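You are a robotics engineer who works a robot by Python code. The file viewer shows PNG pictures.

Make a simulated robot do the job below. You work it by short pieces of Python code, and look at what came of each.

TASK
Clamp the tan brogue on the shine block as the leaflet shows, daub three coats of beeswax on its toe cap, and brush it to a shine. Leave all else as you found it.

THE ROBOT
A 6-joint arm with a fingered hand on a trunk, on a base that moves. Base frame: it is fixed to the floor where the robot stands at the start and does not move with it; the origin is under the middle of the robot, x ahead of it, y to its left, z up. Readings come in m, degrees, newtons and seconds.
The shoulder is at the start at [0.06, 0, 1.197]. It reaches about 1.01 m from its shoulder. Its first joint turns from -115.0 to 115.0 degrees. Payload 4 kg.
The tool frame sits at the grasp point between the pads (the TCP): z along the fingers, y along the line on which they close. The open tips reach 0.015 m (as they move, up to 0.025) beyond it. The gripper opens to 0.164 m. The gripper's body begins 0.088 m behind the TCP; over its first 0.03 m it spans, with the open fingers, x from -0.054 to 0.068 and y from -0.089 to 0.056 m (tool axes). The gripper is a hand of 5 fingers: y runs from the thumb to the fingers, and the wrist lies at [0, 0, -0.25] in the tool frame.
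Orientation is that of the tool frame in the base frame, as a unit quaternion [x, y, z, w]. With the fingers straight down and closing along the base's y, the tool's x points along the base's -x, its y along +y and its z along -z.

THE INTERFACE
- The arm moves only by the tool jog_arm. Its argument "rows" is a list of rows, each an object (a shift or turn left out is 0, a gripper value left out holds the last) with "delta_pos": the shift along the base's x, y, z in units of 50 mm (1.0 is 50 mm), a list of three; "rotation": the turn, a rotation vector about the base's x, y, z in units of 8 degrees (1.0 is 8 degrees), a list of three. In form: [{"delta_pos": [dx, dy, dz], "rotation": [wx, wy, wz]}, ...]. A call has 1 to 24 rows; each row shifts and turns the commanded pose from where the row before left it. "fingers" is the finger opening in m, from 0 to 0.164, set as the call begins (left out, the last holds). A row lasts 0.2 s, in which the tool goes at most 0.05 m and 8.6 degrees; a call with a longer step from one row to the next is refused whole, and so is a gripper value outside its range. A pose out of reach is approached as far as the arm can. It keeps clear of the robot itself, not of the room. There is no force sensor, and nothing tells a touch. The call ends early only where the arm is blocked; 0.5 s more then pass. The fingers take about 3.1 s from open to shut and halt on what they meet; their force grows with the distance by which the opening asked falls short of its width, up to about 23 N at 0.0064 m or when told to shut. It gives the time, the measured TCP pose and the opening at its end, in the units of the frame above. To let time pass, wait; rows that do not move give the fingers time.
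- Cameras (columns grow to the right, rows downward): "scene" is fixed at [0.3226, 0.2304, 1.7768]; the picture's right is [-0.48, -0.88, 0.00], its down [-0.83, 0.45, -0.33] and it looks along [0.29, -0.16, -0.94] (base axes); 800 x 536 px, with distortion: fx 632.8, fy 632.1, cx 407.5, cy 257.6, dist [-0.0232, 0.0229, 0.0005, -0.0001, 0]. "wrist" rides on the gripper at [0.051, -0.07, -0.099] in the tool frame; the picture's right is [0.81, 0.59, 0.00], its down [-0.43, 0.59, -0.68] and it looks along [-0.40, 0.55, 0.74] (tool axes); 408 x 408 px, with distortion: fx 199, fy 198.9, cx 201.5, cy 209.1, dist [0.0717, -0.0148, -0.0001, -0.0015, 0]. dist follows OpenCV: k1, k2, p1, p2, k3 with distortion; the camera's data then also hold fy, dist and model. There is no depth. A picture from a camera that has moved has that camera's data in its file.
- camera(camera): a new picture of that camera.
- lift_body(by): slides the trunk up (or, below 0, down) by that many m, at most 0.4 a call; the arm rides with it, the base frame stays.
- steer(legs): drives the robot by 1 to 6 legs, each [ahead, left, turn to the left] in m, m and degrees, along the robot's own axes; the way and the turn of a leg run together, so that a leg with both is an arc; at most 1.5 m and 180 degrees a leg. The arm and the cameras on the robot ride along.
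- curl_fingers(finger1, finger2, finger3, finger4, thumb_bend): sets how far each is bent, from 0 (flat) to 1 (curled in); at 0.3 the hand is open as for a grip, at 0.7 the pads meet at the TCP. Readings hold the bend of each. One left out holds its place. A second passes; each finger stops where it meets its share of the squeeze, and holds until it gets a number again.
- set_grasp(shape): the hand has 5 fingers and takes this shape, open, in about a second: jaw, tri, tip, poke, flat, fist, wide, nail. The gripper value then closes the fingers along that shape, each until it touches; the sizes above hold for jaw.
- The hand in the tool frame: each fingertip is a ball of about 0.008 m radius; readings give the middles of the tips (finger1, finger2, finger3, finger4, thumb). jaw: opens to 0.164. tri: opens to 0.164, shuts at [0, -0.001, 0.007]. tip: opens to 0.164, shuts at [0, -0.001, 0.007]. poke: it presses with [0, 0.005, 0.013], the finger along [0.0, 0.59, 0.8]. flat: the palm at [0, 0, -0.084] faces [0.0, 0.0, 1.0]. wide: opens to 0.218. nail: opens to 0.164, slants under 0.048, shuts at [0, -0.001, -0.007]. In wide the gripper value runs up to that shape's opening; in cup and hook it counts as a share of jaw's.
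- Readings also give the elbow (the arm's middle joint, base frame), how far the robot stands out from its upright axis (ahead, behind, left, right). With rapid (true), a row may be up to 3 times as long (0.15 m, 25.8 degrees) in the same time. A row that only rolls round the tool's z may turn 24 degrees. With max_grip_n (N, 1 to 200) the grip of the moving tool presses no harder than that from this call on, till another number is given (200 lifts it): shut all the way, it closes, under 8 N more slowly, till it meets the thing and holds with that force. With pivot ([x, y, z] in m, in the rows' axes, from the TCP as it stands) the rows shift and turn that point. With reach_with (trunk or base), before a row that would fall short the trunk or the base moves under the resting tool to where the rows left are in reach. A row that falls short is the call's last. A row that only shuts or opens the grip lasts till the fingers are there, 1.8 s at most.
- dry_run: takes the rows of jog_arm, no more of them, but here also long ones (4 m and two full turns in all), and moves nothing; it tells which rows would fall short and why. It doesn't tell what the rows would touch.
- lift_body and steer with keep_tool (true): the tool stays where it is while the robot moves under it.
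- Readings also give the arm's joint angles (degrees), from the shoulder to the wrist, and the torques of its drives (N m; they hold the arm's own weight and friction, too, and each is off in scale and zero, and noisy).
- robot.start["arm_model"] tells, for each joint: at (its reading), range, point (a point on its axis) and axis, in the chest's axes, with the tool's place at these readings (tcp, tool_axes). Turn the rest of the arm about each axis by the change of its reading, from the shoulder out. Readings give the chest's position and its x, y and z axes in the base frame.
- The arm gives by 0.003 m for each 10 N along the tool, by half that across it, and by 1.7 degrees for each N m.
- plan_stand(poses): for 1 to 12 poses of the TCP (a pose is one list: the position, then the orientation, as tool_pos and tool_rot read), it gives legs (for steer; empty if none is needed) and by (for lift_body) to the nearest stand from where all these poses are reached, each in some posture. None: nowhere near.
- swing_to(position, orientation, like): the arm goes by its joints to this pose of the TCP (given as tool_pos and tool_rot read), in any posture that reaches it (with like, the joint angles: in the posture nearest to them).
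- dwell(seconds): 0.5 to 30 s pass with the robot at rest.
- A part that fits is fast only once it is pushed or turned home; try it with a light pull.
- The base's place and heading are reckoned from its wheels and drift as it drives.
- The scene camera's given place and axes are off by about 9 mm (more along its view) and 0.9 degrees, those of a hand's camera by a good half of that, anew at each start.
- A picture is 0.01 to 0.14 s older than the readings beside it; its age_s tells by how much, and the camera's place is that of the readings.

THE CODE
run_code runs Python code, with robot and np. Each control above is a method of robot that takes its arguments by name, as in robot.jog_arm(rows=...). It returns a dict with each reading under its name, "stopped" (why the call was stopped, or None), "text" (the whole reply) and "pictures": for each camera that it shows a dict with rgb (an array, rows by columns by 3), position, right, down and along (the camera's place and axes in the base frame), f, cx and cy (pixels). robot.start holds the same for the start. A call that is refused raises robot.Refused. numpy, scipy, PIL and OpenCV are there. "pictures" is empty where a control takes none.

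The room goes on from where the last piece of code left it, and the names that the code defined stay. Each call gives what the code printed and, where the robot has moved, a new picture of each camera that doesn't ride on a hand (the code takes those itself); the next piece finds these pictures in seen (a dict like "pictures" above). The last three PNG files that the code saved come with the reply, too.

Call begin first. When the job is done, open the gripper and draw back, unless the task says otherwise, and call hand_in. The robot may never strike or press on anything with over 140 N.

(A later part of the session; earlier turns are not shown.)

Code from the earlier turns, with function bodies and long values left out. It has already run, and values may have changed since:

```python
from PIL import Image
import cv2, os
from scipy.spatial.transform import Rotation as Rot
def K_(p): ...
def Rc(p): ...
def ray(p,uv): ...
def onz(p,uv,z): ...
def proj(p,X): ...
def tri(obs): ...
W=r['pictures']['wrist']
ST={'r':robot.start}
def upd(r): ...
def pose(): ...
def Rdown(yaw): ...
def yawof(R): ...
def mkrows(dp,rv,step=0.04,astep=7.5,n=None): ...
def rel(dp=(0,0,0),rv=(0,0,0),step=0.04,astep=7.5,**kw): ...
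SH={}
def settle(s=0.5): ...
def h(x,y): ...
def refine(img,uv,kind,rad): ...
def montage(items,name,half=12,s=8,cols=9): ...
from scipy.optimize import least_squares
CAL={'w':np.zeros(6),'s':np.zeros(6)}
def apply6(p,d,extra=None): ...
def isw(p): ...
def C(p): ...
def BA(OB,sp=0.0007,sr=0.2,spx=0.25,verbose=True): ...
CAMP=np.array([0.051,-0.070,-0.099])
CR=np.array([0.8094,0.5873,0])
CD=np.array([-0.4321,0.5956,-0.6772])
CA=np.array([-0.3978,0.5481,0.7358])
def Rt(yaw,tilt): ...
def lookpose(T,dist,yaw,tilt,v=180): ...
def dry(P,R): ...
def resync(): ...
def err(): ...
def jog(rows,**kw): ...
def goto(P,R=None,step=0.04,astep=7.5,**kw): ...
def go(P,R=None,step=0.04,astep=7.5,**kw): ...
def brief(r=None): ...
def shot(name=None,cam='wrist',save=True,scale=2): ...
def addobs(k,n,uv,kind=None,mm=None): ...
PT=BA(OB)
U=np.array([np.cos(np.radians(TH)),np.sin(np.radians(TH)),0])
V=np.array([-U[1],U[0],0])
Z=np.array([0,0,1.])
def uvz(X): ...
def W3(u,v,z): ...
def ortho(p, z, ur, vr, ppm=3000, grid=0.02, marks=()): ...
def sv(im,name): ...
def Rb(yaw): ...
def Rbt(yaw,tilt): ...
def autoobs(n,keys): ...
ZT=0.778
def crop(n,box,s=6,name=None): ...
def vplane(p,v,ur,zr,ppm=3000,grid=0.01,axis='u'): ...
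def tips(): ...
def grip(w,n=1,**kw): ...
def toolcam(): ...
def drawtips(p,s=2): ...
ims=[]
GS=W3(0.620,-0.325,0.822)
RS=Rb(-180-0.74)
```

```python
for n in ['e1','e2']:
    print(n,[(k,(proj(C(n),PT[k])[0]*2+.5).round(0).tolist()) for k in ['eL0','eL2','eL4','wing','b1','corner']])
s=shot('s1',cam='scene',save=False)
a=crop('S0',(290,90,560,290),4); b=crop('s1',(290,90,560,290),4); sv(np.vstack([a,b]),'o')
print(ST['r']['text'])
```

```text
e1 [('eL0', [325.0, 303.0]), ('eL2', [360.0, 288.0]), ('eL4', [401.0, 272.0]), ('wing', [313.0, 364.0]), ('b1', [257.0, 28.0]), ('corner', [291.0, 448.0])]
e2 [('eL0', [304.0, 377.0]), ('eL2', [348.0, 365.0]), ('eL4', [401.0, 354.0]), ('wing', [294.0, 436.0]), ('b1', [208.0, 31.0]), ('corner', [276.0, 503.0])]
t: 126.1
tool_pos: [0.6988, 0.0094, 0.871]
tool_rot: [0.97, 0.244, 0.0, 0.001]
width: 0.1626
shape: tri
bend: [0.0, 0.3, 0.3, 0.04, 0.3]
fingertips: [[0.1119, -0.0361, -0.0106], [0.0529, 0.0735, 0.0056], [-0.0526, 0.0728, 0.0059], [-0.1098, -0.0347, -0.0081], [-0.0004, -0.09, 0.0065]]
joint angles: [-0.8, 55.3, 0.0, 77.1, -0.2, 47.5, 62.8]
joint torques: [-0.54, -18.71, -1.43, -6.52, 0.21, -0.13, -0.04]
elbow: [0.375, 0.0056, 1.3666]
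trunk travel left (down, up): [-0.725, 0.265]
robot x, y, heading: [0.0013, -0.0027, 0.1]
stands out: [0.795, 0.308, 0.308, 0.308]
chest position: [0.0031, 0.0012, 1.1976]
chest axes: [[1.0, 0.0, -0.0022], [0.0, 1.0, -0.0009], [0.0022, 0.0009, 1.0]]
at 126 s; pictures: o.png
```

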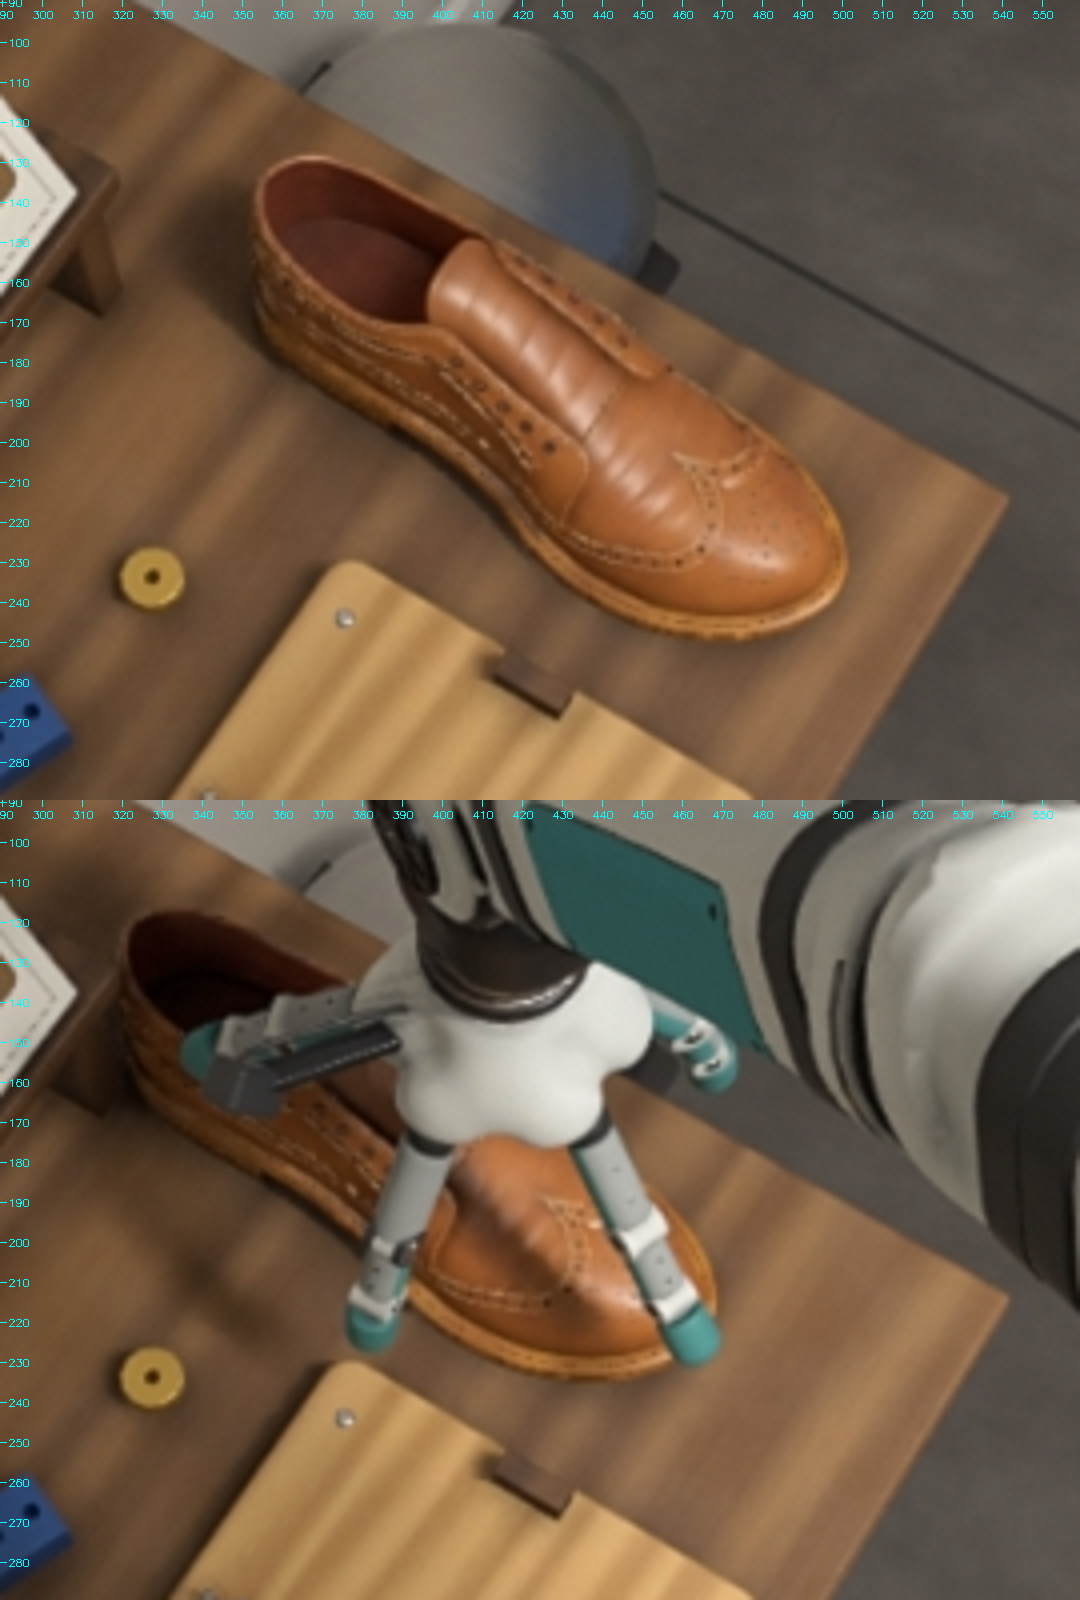

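```python
shot('e2b',save=False)
print('diff',np.abs(SH['e2b']['rgb'].astype(int)-SH['e2']['rgb']).mean())
for k,uv in zip(['eL0','eL2','eL4'],[(409,278),(476,249),(568,212)]):
    print(k,uvz(onz(C('e2'),h(*uv),PT[k][2])[0]),uvz(PT[k]))
go(GS+[0,0,0.13],RS,step=0.015); brief(); shot('e3')
go(W3(0.58,-0.33,1.0),Rb(-54)); brief(); shot('e4')
```

```text
diff 4.105001682045367
eL0 [ 0.6405 -0.2957  0.8471] [ 0.5818 -0.3047  0.8471]
eL2 [ 0.6638 -0.2972  0.8554] [ 0.6047 -0.3065  0.8554]
eL4 [ 0.6876 -0.2987  0.8663] [ 0.6282 -0.308   0.8663]
t 128.1 pos [0.6972 0.0097 0.9524] yaw -151.8 err [-2.8  0.1  0.4] [-0.1 -0.   0.5] w 0.1626 j [-0.9, 47.0, 0.0, 78.7, -0.1, 54.2, 62.8] 
t 132.4 pos [ 0.666  -0.0129  1.0001] yaw -25.3 err [-1.2  0.9  0.1] [0.3 0.3 0.3] w 0.1626 j [1.4, 38.5, 0.0, 85.9, 0.3, 55.7, -66.3]
at 132 s; pictures: scene, e3.png, e4.png
```

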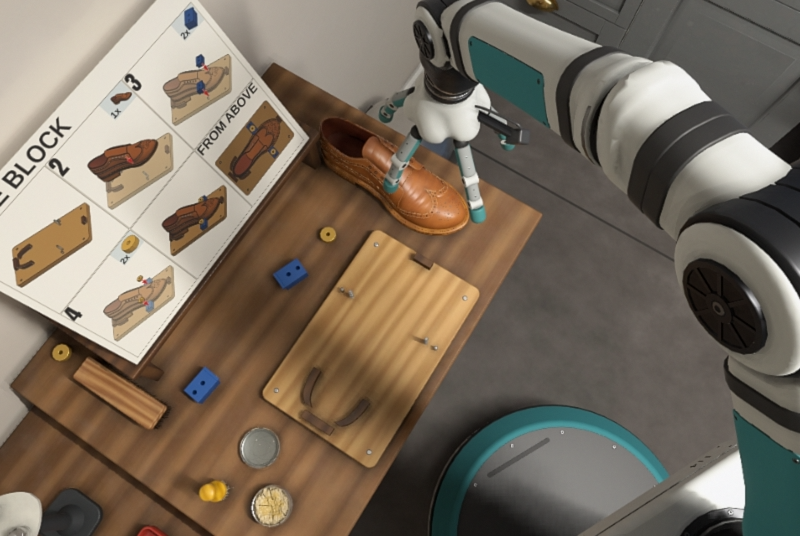

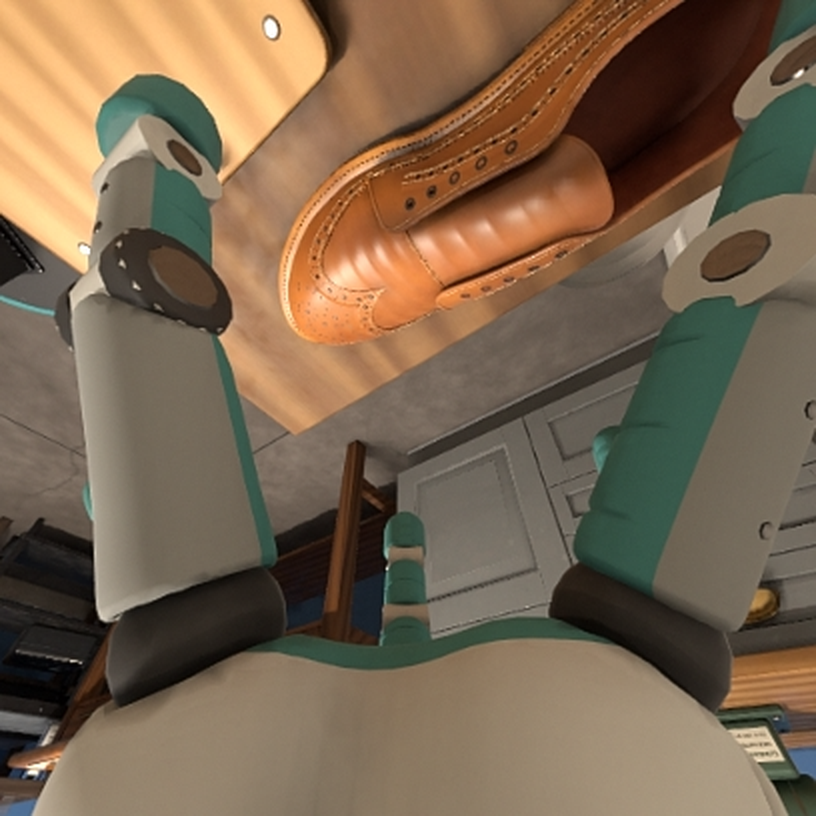

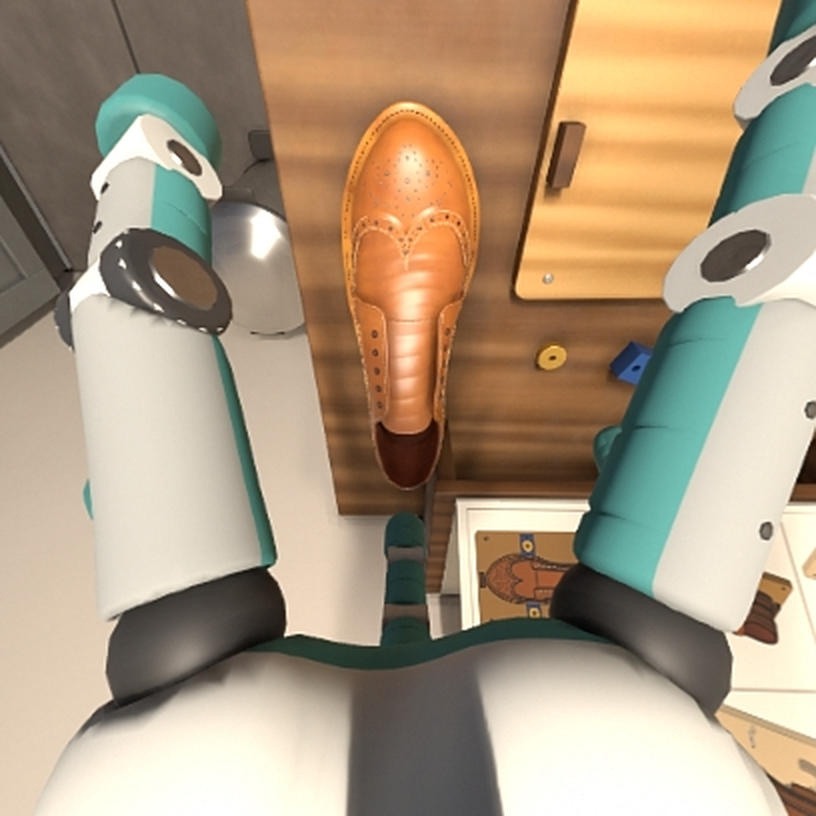

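```python
for k,v in {'ledgeR':{'d2':(428,515),'d3':(437,601),'c2':(272,537),'a4':(421,578)},'legR':{'d2':(434,454),'d3':(439,524),'c2':(292,457),'b5':(552,449)}}.items():
    X,e=tri([(C(n),h(*uv)) for n,uv in v.items()]); print(k,uvz(X),np.round(e,1).tolist())
for k,uv in zip(['eR0','eR2','eR4'],[(375,333),(377,370),(379,404)]):
    c=refine(SH['e4']['rgb'],h(*uv),'darkY',3.5); print(k,uvz(onz(C('e4'),c,PT[k][2])[0])-uvz(PT[k]))
def curl(f1=None,f2=None,f3=None,f4=None,th=None):
    kw={k:v for k,v in dict(finger1=f1,finger2=f2,finger3=f3,finger4=f4,thumb_bend=th).items() if v is not None}
    r=upd(robot.curl_fingers(**kw)); return r
curl(f2=0.22,f3=0.22); print(ST['r']['bend'],tips())
G1=W3(0.683,-0.338,0.826); R1=Rb(-0.74)
go(G1+[0,0,0.12],R1,step=0.02); brief(); shot('e5')
go(G1+[0,0,0.06],R1,step=0.01); brief(); shot('e6')
for n in ['e5','e6']: print(n,[(k,(proj(C(n),PT[k]+W3(0.0595,0.009,0))[0]*2+.5).round(0).tolist()) for k in ['eR0','eR2','eR4']])
```

```text
ledgeR [ 0.7931 -0.3038  0.8724] [[-0.2, 2.0], [-0.4, -3.2], [-0.2, -0.4], [0.8, 0.4]]
legR [ 0.7928 -0.2931  0.7802] [[-0.6, -0.0], [0.3, 0.2], [0.8, 0.3], [-0.8, -0.1]]
eR0 [0.0609 0.0083 0.    ]
eR2 [0.0607 0.0089 0.    ]
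eR4 [0.0608 0.0091 0.    ]
[0.0, 0.23, 0.23, 0.04, 0.3] [[ 0.1119 -0.0361 -0.0106]
 [ 0.0595  0.0809  0.0009]
 [-0.0582  0.0808  0.0013]
 [-0.1098 -0.0347 -0.0081]
 [-0.0004 -0.09    0.0065]]
t 135.9 pos [0.7615 0.0294 0.9448] yaw 28.0 err [-0.   1.2 -1.2] [0.1 0.1 0.3] w 0.1107 j [-2.3, 59.0, 0.0, 57.8, 0.0, 63.2, -115.6] 
t 138.0 pos [0.7602 0.0276 0.8867] yaw 28.0 err [-1.3 -0.6  0.7] [0.1 0.1 0.3] w 0.1107 j [-2.2, 64.0, 0.0, 57.6, 0.0, 58.6, -115.7] 
e5 [('eR0', [464.0, 214.0]), ('eR2', [424.0, 258.0]), ('eR4', [384.0, 301.0])]
e6 [('eR0', [480.0, 269.0]), ('eR2', [428.0, 325.0]), ('eR4', [377.0, 377.0])]
at 138 s; pictures: scene, e5.png, e6.png
```

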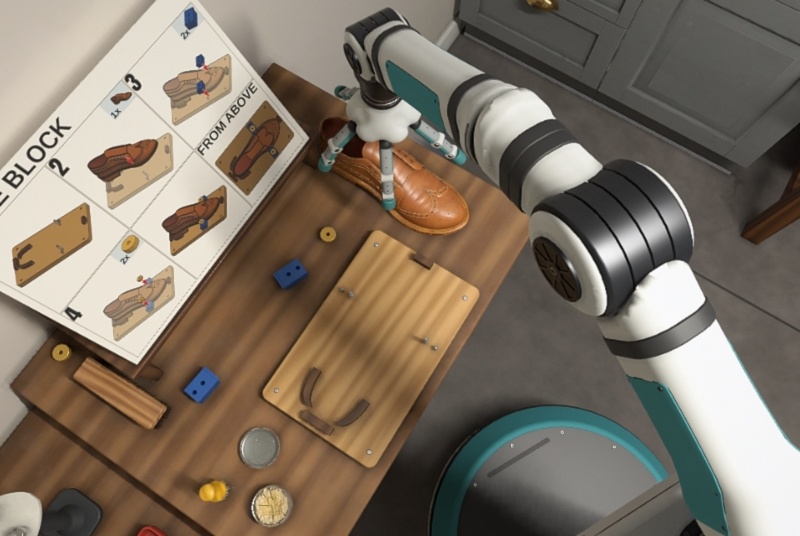

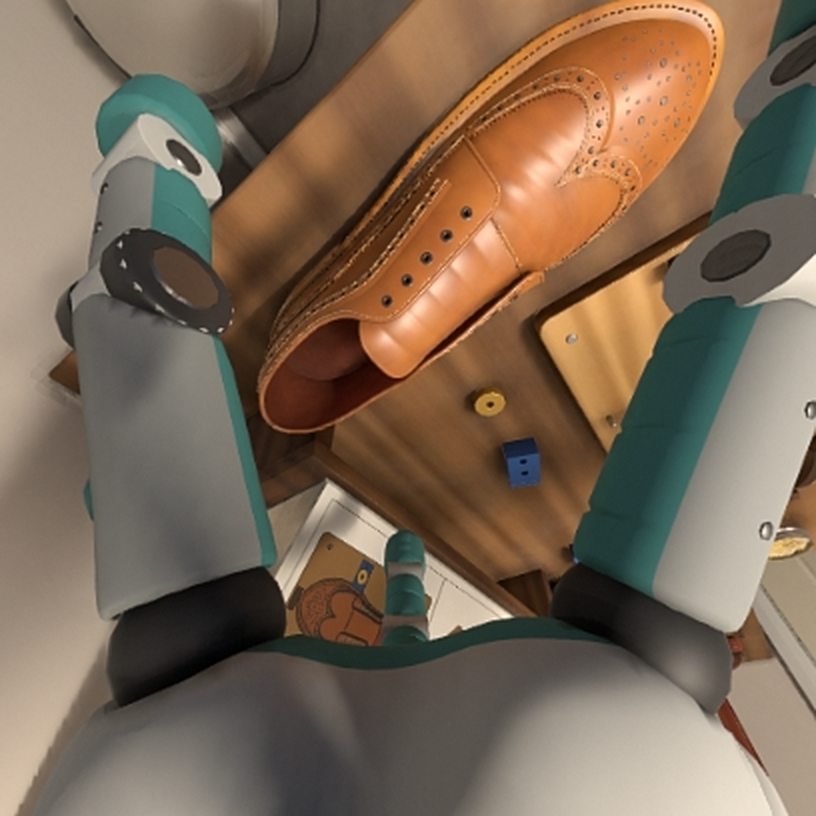

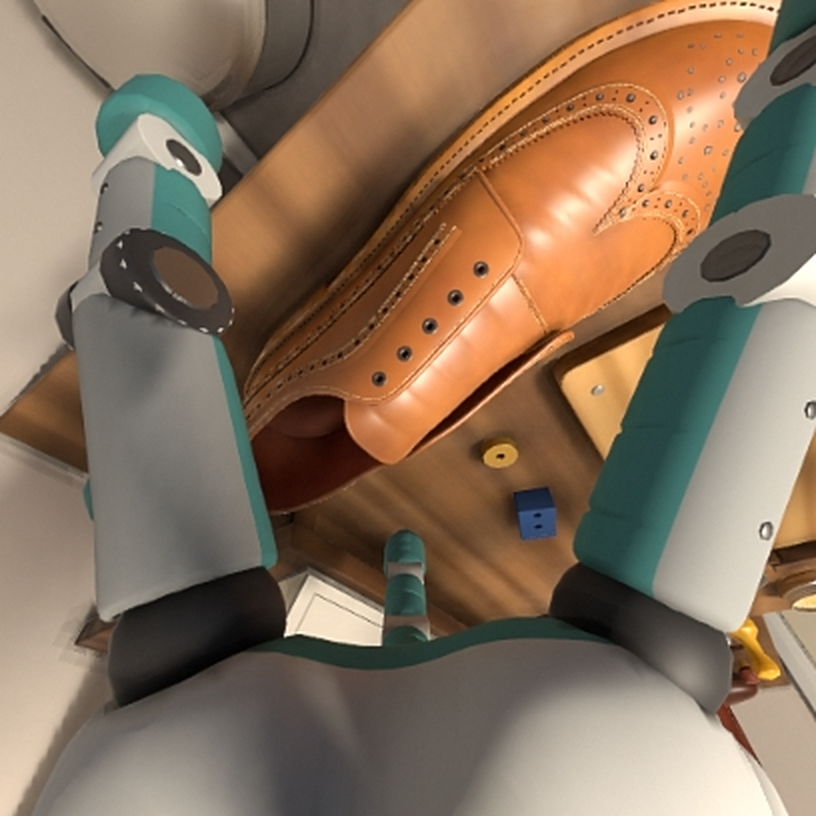

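```python
go(G1+[0,0,0.02],R1,step=0.008); brief(); print(ST['r']['bend'])
go(G1,R1,step=0.005); brief(); print(ST['r']['bend'],tips()); shot('e7')
print([(k,(proj(C('e7'),PT[k]+W3(0.0603,0.009,0))[0]*2+.5).round(0).tolist()) for k in ['eR0','eR2','eR4']])
curl(th=0.50,f2=0.30,f3=0.32); print(ST['r']['bend'],tips())
curl(th=0.8,f2=0.7,f3=0.7); settle(); print(ST['r']['text']); shot('e8')
```

```text
t 140.0 pos [0.7603 0.0266 0.8449] yaw 28.0 err [-1.2 -1.6 -1.1] [0.1 0.1 0.3] w 0.1107 j [-2.2, 68.3, 0.0, 55.6, 0.0, 56.2, -115.7] 
[0.0, 0.23, 0.23, 0.04, 0.3]
t 141.8 pos [0.7606 0.0294 0.8244] yaw 28.0 err [-0.9  1.2 -1.6] [0.1 0.1 0.3] w 0.1107 j [-2.3, 70.8, 0.0, 54.0, 0.0, 55.3, -115.6] 
[0.0, 0.23, 0.23, 0.04, 0.3] [[ 0.1119 -0.0361 -0.0106]
 [ 0.0595  0.0809  0.0009]
 [-0.0582  0.0808  0.0013]
 [-0.1098 -0.0347 -0.0081]
 [-0.0004 -0.09    0.0065]]
[('eR0', [519.0, 369.0]), ('eR2', [444.0, 449.0]), ('eR4', [370.0, 521.0])]
[0.0, 0.3, 0.32, 0.04, 0.34] [[ 0.1119 -0.0361 -0.0106]
 [ 0.0531  0.0731  0.0068]
 [-0.0495  0.0686  0.007 ]
 [-0.1098 -0.0347 -0.0081]
 [ 0.0011 -0.0665  0.0108]]
t: 144.8
tool_pos: [0.7621, 0.0292, 0.8266]
tool_rot: [-0.24, 0.971, -0.002, -0.001]
width: 0.0993
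shape: fingers
bend: [0.0, 0.41, 0.4, 0.03, 0.64]
fingertips: [[0.1119, -0.0361, -0.0106], [0.0376, 0.0551, 0.0115], [-0.0393, 0.055, 0.012], [-0.11, -0.0357, -0.0084], [0.0003, -0.0304, 0.0114]]
joint angles: [-2.4, 70.7, 0.0, 54.1, -0.1, 55.1, -115.3]
joint torques: [0.66, -19.6, -1.2, -5.67, -0.32, -0.16, -0.12]
elbow: [0.4035, 0.0126, 1.2786]
trunk travel left (down, up): [-0.725, 0.265]
robot x, y, heading: [0.0013, -0.0027, 0.1]
stands out: [0.888, 0.308, 0.308, 0.308]
chest position: [0.003, 0.0015, 1.1976]
chest axes: [[1.0, 0.0, -0.0022], [0.0, 1.0, -0.0011], [0.0022, 0.0011, 1.0]]
at 145 s; pictures: scene, e7.png, e8.png
```

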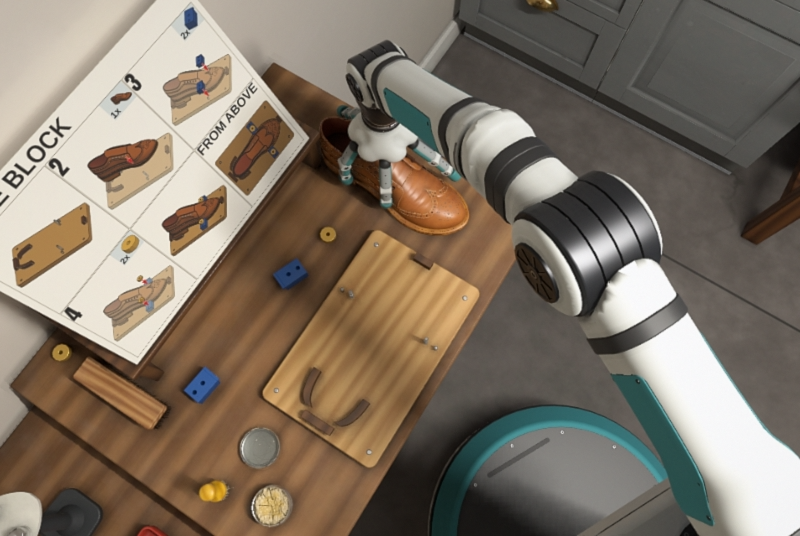

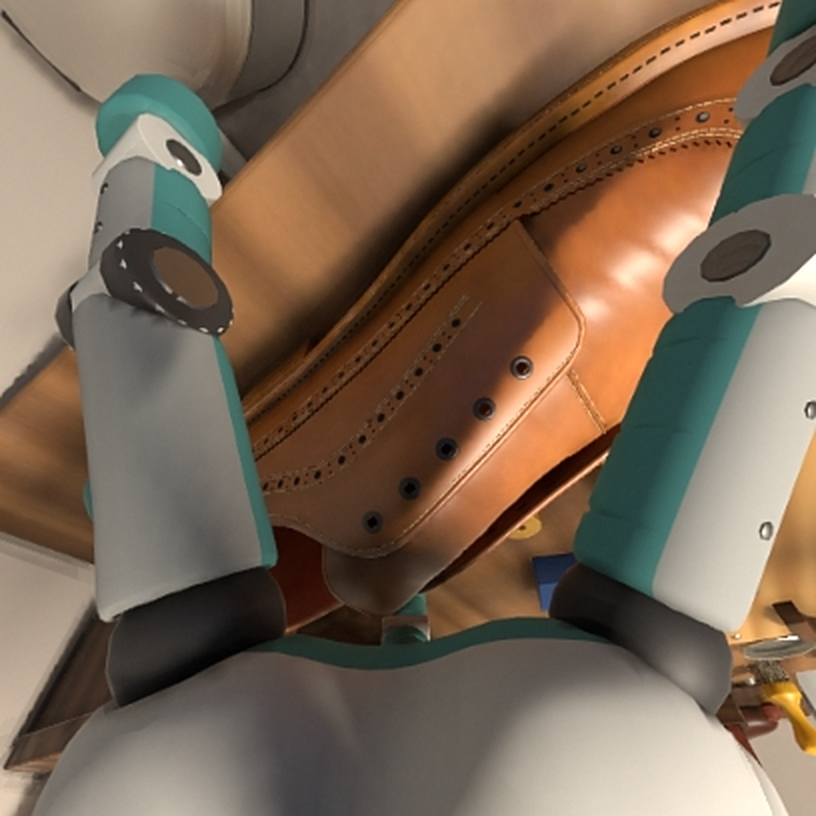

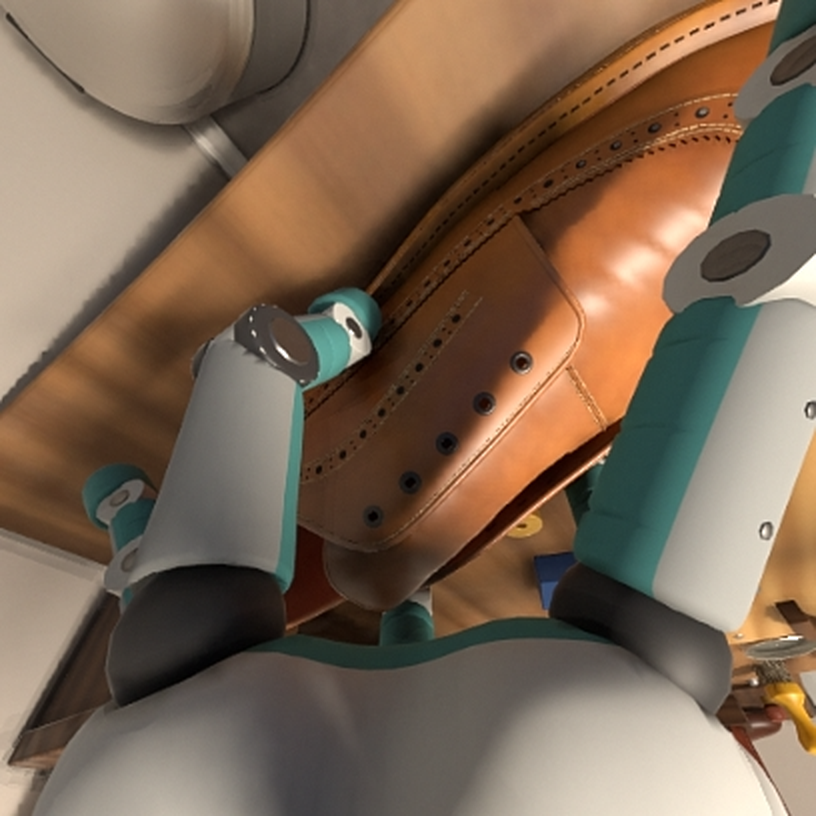

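```python
def eyes(n,guess,rad=6):
    return np.array([refine(SH[n]['rgb'],h(*g),'darkY',rad) for g in guess])
g0=[(521,363),(446,442),(373,517)]
E0=eyes('e8',g0)
go(G1+[0,0,0.008],R1,step=0.003); brief(); shot('e9',save=False); print(eyes('e9',g0)-E0,tips())
go(G1+W3(-0.07,-0.003,0.010),R1,step=0.01); brief(); shot('e10'); print(eyes('e10',g0)-E0,tips(),ST['r']['joint torques'])
```

```text
t 146.1 pos [0.7605 0.0295 0.8317] yaw 27.9 err [-1.   1.3 -2.3] [-0.   0.1  0.2] w 0.0993 j [-2.3, 69.9, 0.0, 54.8, 0.1, 55.3, -115.6] 
[[-0.9242 -4.0097]
 [-0.0579 -3.5818]
 [ 2.155  -4.0124]] [[ 0.1119 -0.0361 -0.0106]
 [ 0.0357  0.0518  0.0125]
 [-0.0359  0.0523  0.0127]
 [-0.11   -0.0357 -0.0084]
 [-0.0004 -0.0307  0.012 ]]
t 148.7 pos [ 0.701  -0.0086  0.8363] yaw 27.8 err [-0.4 -0.8  0.3] [0.1 0.5 0.1] w 0.0993 j [0.8, 59.4, 0.0, 74.8, 0.2, 46.0, -118.9] 
[[ 1.3247 -8.1116]
 [ 3.3745 -7.605 ]
 [ 6.9401 -6.2863]] [[ 0.1119 -0.0361 -0.0106]
 [ 0.0351  0.0513  0.0114]
 [-0.0352  0.0519  0.0131]
 [-0.11   -0.0357 -0.0084]
 [-0.0004 -0.0307  0.012 ]] [-0.42, -21.8, -1.38, -8.77, 0.13, -0.07, -0.04]
at 149 s; pictures: scene, e10.png
```

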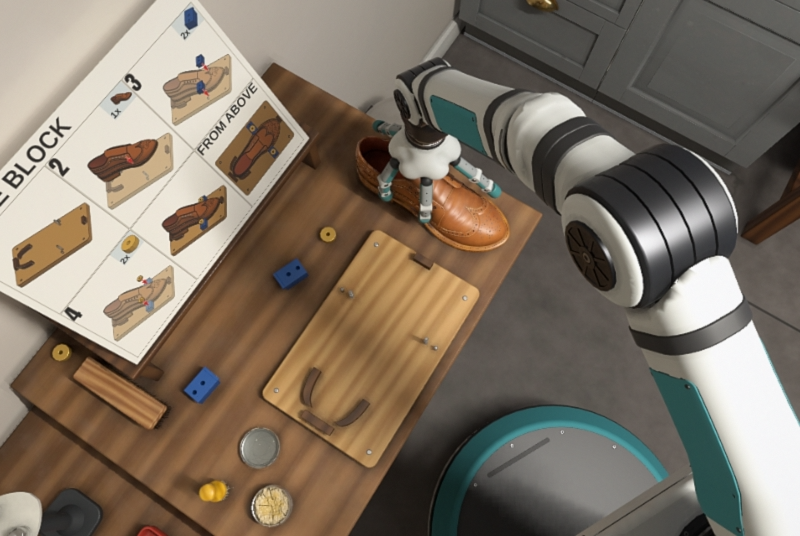

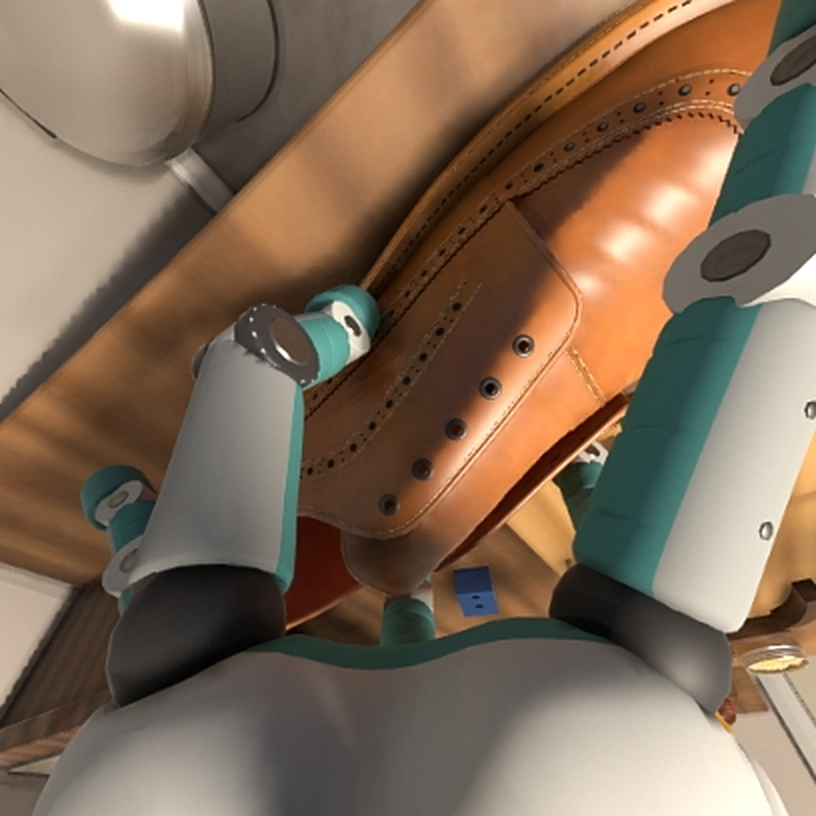

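```python
FR={'e0':{'e5':(467,213),'e6':(481,269),'e7':(521,367),'e8':(521,363),'e10':(523,345)},
'e2':{'e5':(426,258),'e6':(430,326),'e7':(446,448),'e8':(446,442),'e10':(455,428)},
'e4':{'e5':(387,301),'e6':(379,379),'e7':(372,522),'e8':(373,517),'e10':(389,504)}}
a=crop('e6',(190,20,370,200),5);b=crop('e7',(200,20,380,200),5); sv(np.hstack([a,b]),'o')
```

```text
at 149 s; pictures: o.png
```

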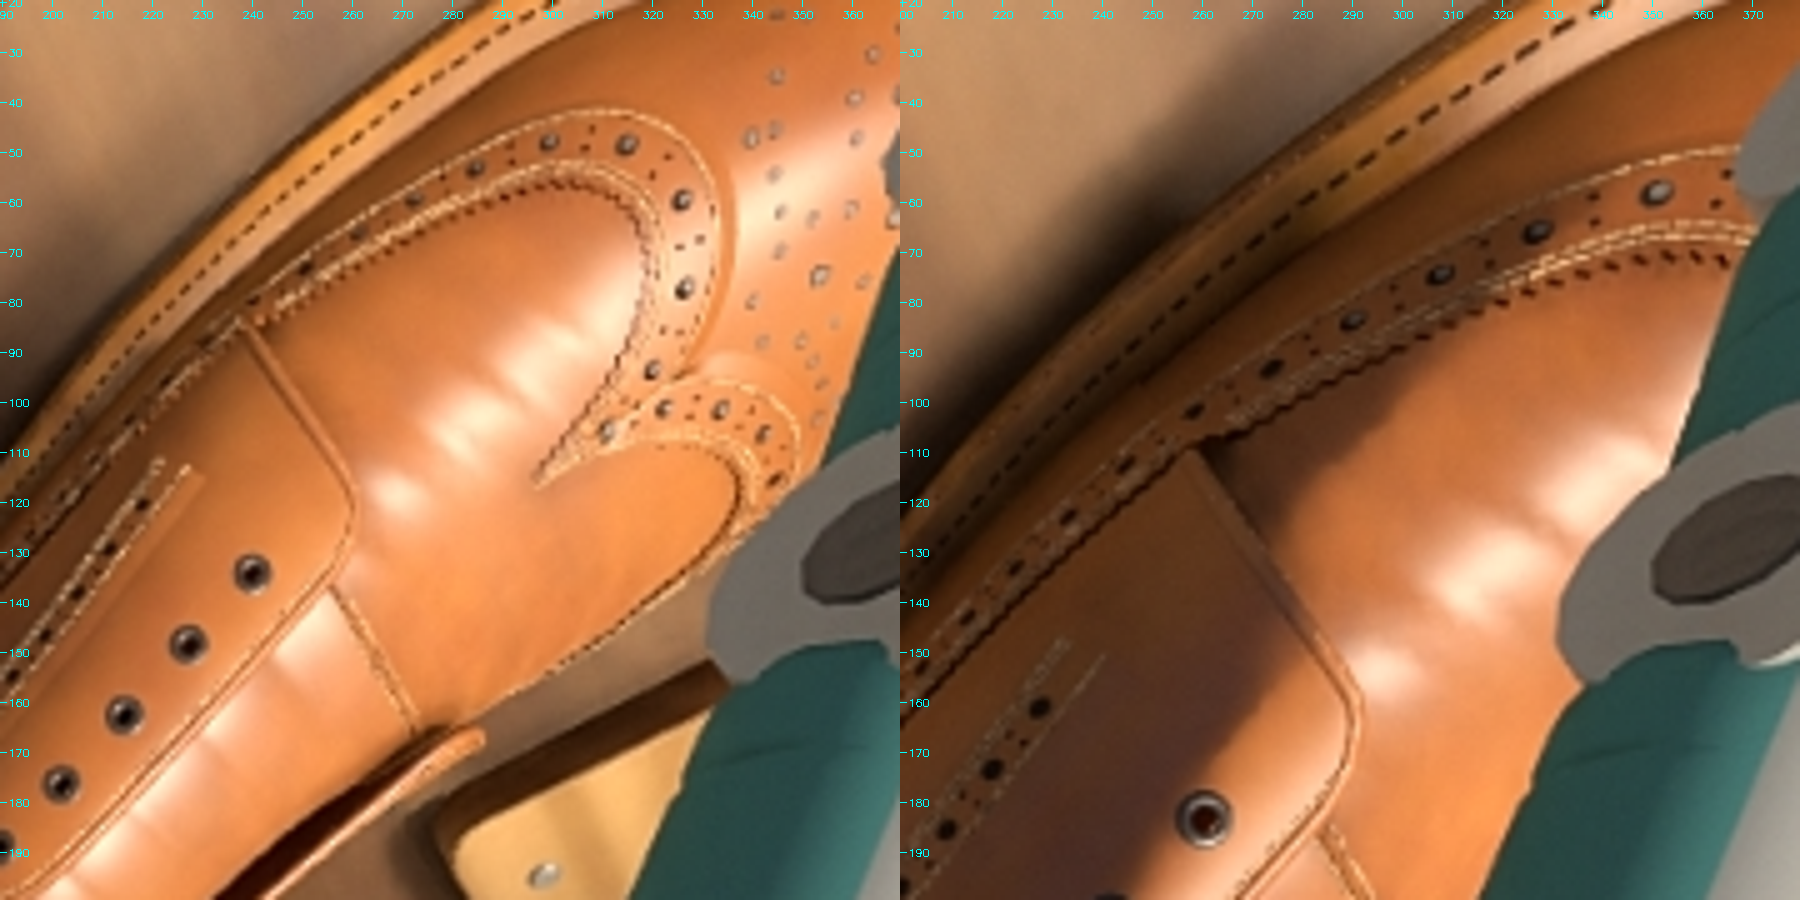

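```python
m6=[(240,79.5),(250.5,73.5),(272,59.5),(284.5,53),(299,48),(218,120.5),(240,134),(214.5,162.5),(189.3,189.3)]
m7=[(258.5,102),(274,93),(308,74.5),(327,66),(351,58),(227.5,161),(260.3,183.3),(222.7,223.7),(185.7,260.7)]
F=[]
for a,b in zip(m6,m7):
    X,e=tri([(C('e6'),a),(C('e7'),b)]); F.append(X); print(uvz(X),np.round(e,1).tolist())
F=np.array(F)
F[6:]=[PT[k]+W3(0.0603,0.009,0) for k in ['eR0','eR2','eR4']]
def gray(p): 
    g=cv2.cvtColor(p['rgb'],cv2.COLOR_RGB2GRAY).astype(np.float32); g=np.log(g+8); g=g-cv2.GaussianBlur(g,(0,0),5); return np.clip(128+g*200,0,255).astype(np.uint8)
def track(pa,pb,uv,win=15,guess=None):
    uv=np.array(uv,np.float32).reshape(-1,1,2)
    kw={} if guess is None else dict(flags=cv2.OPTFLOW_USE_INITIAL_FLOW)
    q,s,e=cv2.calcOpticalFlowPyrLK(gray(pa),gray(pb),uv,None if guess is None else np.array(guess,np.float32).reshape(-1,1,2),winSize=(win,win),maxLevel=1,**kw); return q.reshape(-1,2).astype(float)
def fitpose(views,F,c,prior=None):
    # rigid motion about c of points F that explains views [(cam,uv,idx)]
    def f(x):
        Y=Rot.from_rotvec(x[3:]).apply(F-c)+c+x[:3]
        r=[(proj(p,Y[i])-uv).ravel() for p,uv,i in views]
        if prior is not None: r.append((x-prior[0])/prior[1]*0.3)
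        return np.concatenate(r)
    o=least_squares(f,np.zeros(6) if prior is None else prior[0],x_scale=0.001,loss='soft_l1',f_scale=0.5); return o.x,np.sqrt(np.mean(o.fun**2))
uv=np.array(m7); prev='e7'; cS=W3(0.66,-0.325,0.79)
for n in ['e7','e8','e9','e10']:
    if n!='e7': uv=track(SH[prev],SH[n],uv)
    x,e=fitpose([(C(n),uv,slice(None))],F,cS); prev=n
    print(n,uvz(x[:3])*1000,uvz(np.degrees(x[3:])),'rms',round(e,2),'hand',uvz(SH[n]['tool_pos']-SH['e7']['tool_pos'])*1000)
```

```text
[ 0.6229 -0.3673  0.8089] [[0.1, -0.1], [-0.1, 0.1]]
[ 0.6144 -0.3655  0.8071] [[0.2, -0.4], [-0.4, 0.5]]
[ 0.5991 -0.3656  0.814 ] [[0.2, -0.5], [-0.4, 0.7]]
[ 0.591  -0.3636  0.814 ] [[0.1, -0.3], [-0.2, 0.4]]
[ 0.5827 -0.3611  0.8165] [[0.2, -0.6], [-0.4, 0.8]]
[ 0.6495 -0.3615  0.8372] [[-0.3, 0.1], [0.4, -0.1]]
[ 0.6397 -0.3491  0.8516] [[-0.3, 0.1], [0.4, -0.2]]
[ 0.6636 -0.3478  0.8649] [[-0.5, 0.1], [0.7, -0.1]]
[ 0.688  -0.346   0.8759] [[-0.6, -0.0], [0.8, 0.0]]
e7 [-0.099   0.1638  0.6253] [ 0.3402 -0.5004  0.1219] rms 0.33 hand [0. 0. 0.]
e8 [-0.3233  0.1945 -0.8411] [ 0.2516 -0.7451  0.1535] rms 0.33 hand [ 1.2236 -0.8904  2.2   ]
e9 [ 5.2884 -9.9218 -2.1145] [-7.4596 -3.2057 -5.557 ] rms 3.81 hand [-0.0403  0.1356  7.3   ]
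e10 [-64.5649 -12.5775   1.8315] [-7.6929 -5.3561 -5.0129] rms 3.79 hand [-70.5052  -5.0182  11.9   ]
at 149 s; pictures: none, as the robot has not moved
```

```python
g=[(510,185),(539,167),(603,127),(641,107),(685,90),(456,307),(523,345),(455,428),(389,504)]
uv=np.array([h(*a) for a in g]); uv[6:]=eyes('e10',g[6:])
x,e=fitpose([(C('e10'),uv,slice(None))],F,cS); print(uvz(x[:3])*1000,uvz(np.degrees(x[3:])),e)
for nm,P in {'toe':W3(0.53,-0.325,0.78),'ball':W3(0.60,-0.325,0.778),'heel':W3(0.79,-0.325,0.778)}.items(): print(nm,uvz(Rot.from_rotvec(x[3:]).apply(P-cS)+cS+x[:3]-P)*1000)
settle(2); shot('e11',save=False); print(eyes('e11',g[6:])-uv[6:])
```

```text
[-71.6702  -5.8527   2.9617] [-2.3663 -1.2336  2.3934] 0.5642049517105826
toe [-71.3029 -11.7457   0.2876]
ball [-71.3354  -8.874    1.7355]
heel [-71.5452  -0.8579   5.6596]
[[-0.0431 -0.0663]
 [ 0.049   0.0086]
 [-0.0745 -0.0025]]
at 151 s; pictures: scene
```

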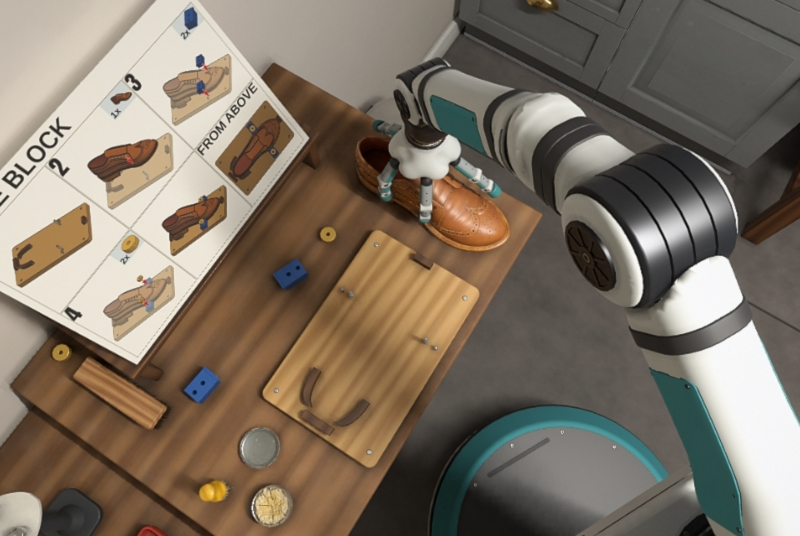

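```python
UV=uv.copy()
def shoetrack(prev,n,UV):
    q=track(SH[prev],SH[n],UV,win=31)
    x,e=fitpose([(C(n),q,slice(None))],F,cS); print(n,'shift',np.round(q-UV,1).tolist()); print('  ',uvz(x[:3])*1000,uvz(np.degrees(x[3:])),round(e,2))
    print('  ',{nm:(uvz(Rot.from_rotvec(x[3:]).apply(P-cS)+cS+x[:3]-P)*1000).round(1).tolist() for nm,P in {'ball':W3(0.60,-0.325,0.778),'heel':W3(0.79,-0.325,0.778)}.items()})
    return q
rel((0,0,0.005),step=0.0025); settle(); brief(); shot('e12',save=False); UV=shoetrack('e11','e12',UV); print(tips()[[1,2,4]],ST['r']['joint torques'])
rel((0,0,0.005),step=0.0025); settle(); brief(); shot('e13',save=False); UV=shoetrack('e12','e13',UV); print(tips()[[1,2,4]],ST['r']['joint torques'])
rel((0,0,0.005),step=0.0025); settle(); brief(); shot('e14'); UV=shoetrack('e13','e14',UV); print(tips()[[1,2,4]],ST['r']['joint torques'])
```

```text
t 152.0 pos [ 0.7014 -0.0071  0.8409] yaw 27.9 err [-0.   0.7 -0.1] [0.1 0.4 0.2] w 0.0993 j [0.8, 58.8, 0.0, 75.1, 0.2, 46.3, -118.8] 
e12 shift [[-0.4, -0.8], [-0.8, -0.8], [-1.4, -0.8], [-1.8, -0.8], [-2.1, -0.7], [0.7, -1.3], [0.8, -1.7], [1.4, -1.7], [2.0, -1.1]]
   [-70.2368  -5.5595   8.8542] [-2.6887 -2.2991  2.4368] 0.57
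   {'ball': [-69.6, -8.7, 6.5], 'heel': [-70.0, -0.5, 14.0]}
[[ 0.0351  0.0513  0.0114]
 [-0.0352  0.0519  0.0131]
 [-0.0004 -0.0307  0.012 ]] [-0.44, -22.01, -1.53, -8.8, 0.18, -0.09, -0.05]
t 153.1 pos [ 0.7006 -0.0071  0.8458] yaw 27.9 err [-0.8  0.7 -0.2] [0.1 0.4 0.2] w 0.0993 j [0.7, 58.2, 0.0, 75.5, 0.2, 46.5, -118.8] 
e13 shift [[-0.4, -0.9], [-0.6, -0.8], [-1.0, -0.8], [-1.4, -0.7], [-1.7, -0.6], [0.4, -1.4], [0.5, -2.0], [1.0, -1.9], [1.2, -1.7]]
   [-72.3493  -5.4645  10.2744] [-2.851  -2.8782  2.3398] 0.57
   {'ball': [-71.6, -8.6, 7.4], 'heel': [-72.0, -0.6, 16.7]}
[[ 0.0351  0.0513  0.0114]
 [-0.0352  0.0519  0.0131]
 [-0.0004 -0.0307  0.012 ]] [-0.52, -22.16, -1.49, -8.64, 0.15, -0.11, -0.02]
t 154.3 pos [ 0.7005 -0.0071  0.8508] yaw 27.9 err [-0.9  0.7 -0.2] [0.1 0.4 0.2] w 0.0993 j [0.8, 57.7, 0.0, 75.7, 0.2, 46.8, -118.8] 
e14 shift [[-0.7, -1.6], [-1.2, -1.4], [-2.3, -1.2], [-2.8, -1.1], [-3.5, -1.1], [0.9, -2.8], [0.8, -3.8], [2.0, -3.8], [2.7, -3.2]]
   [-71.2972  -5.8451  13.7339] [-3.1579 -4.139   2.3631] 0.66
   {'ball': [-70.2, -9.1, 9.5], 'heel': [-70.9, -0.9, 23.0]}
[[ 0.034   0.05    0.0126]
 [-0.0352  0.0519  0.0131]
 [-0.0004 -0.0307  0.012 ]] [-0.44, -21.89, -1.25, -8.73, 0.18, -0.1, -0.06]
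at 154 s; pictures: scene, e14.png
```

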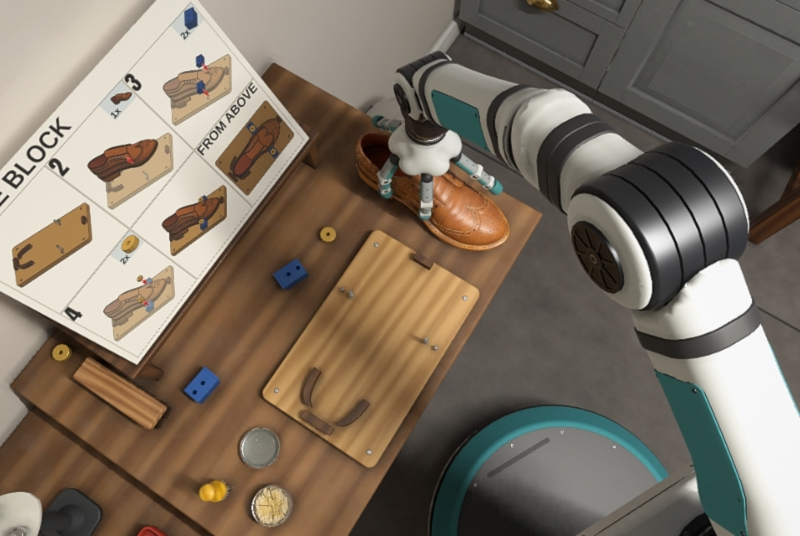

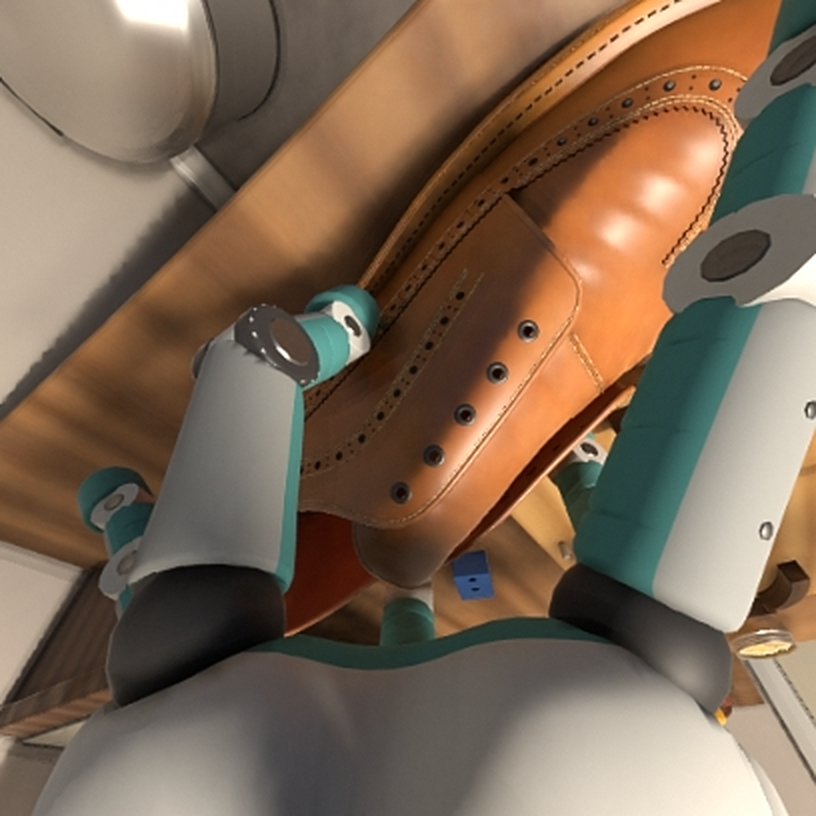

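```python
for i in range(4):
    rel((0,0,-0.005),step=0.0025); settle(); prev='e14' if i==0 else 'f%d'%(i-1); shot('f%d'%i,save=False); UV=shoetrack(prev,'f%d'%i,UV)
brief()
r=grip(0.0); print(r['text']); settle(1.0); print(ST['r']['width'],ST['r']['bend'],tips()); shot('f4')
```

```text
f0 shift [[-0.4, -1.0], [-0.6, -0.9], [-1.2, -0.7], [-1.5, -0.6], [-1.8, -0.7], [0.3, -1.9], [-0.0, -2.2], [0.4, -2.5], [0.7, -2.3]]
   [-69.8824  -5.5636   6.5566] [-2.9314 -4.4654  2.28  ] 0.69
   {'ball': [-68.7, -8.7, 2.0], 'heel': [-69.4, -0.7, 16.6]}
f1 shift [[1.4, 0.5], [2.2, 0.3], [3.5, 0.2], [4.2, 0.2], [5.1, 0.1], [-1.3, 2.1], [-1.8, 3.2], [-3.4, 2.8], [-4.2, 1.3]]
   [-71.7355  -5.9161   3.3606] [-2.6431 -1.7703  2.231 ] 0.62
   {'ball': [-71.3, -8.8, 1.6], 'heel': [-71.5, -1.3, 7.3]}
f2 shift [[1.2, 0.4], [1.6, 0.4], [2.6, 0.6], [3.2, 0.5], [3.7, 0.8], [-1.0, 0.7], [-1.7, 1.7], [-3.2, 0.9], [-4.1, -0.2]]
   [-72.3648  -5.3837   1.1986] [-1.6857  0.0133  1.8467] 0.58
   {'ball': [-72.3, -7.7, 1.2], 'heel': [-72.4, -1.5, 1.1]}
f3 shift [[0.4, -1.0], [0.7, -1.3], [1.2, -1.7], [1.5, -1.9], [2.1, -2.4], [-1.0, -1.0], [-0.9, -0.9], [-1.6, -0.5], [-2.6, -0.6]]
   [-73.3299  -5.5966  -1.4095] [-0.4436  0.4977  2.0033] 0.58
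   {'ball': [-73.4, -7.8, -0.9], 'heel': [-73.5, -1.2, -2.6]}
t 159.4 pos [ 0.7018 -0.0059  0.8343] yaw 27.9 err [0.4 1.9 3.3] [0.5 0.8 0.2] w 0.1 j [0.9, 60.1, 0.0, 74.1, 0.7, 46.5, -119.3] 
t: 160.3
tool_pos: [0.7014, -0.0077, 0.8311]
tool_rot: [-0.242, 0.97, 0.003, -0.006]
width: 0.0815
shape: tri
bend: [0.16, 0.4, 0.39, 0.16, 0.66]
fingertips: [[0.1022, -0.0334, -0.0012], [0.0359, 0.0587, 0.0085], [-0.0373, 0.0621, 0.0099], [-0.1016, -0.0331, -0.0012], [0.0004, -0.0207, 0.0076]]
joint angles: [0.8, 60.1, 0.0, 74.4, 0.4, 46.1, -119.0]
joint torques: [-1.09, -20.33, -1.73, -6.71, 0.26, -0.14, 0.03]
elbow: [0.3857, -0.0085, 1.339]
joints allow a turn about the tool's z of: [290.0, -50.0]
trunk travel left (down, up): [-0.725, 0.265]
robot x, y, heading: [0.0013, -0.0027, 0.1]
stands out: [0.817, 0.308, 0.308, 0.308]
chest position: [0.0012, 0.0011, 1.1961]
chest axes: [[1.0, 0.0001, -0.0026], [-0.0001, 1.0, -0.0007], [0.0026, 0.0007, 1.0]]
0.0802 [0.27, 0.4, 0.39, 0.25, 0.66] [[ 0.0885 -0.0292  0.0047]
 [ 0.0348  0.0589  0.0091]
 [-0.0364  0.0625  0.01  ]
 [-0.092  -0.0307  0.0041]
 [ 0.0004 -0.0207  0.0076]]
at 161 s; pictures: scene, f4.png
```

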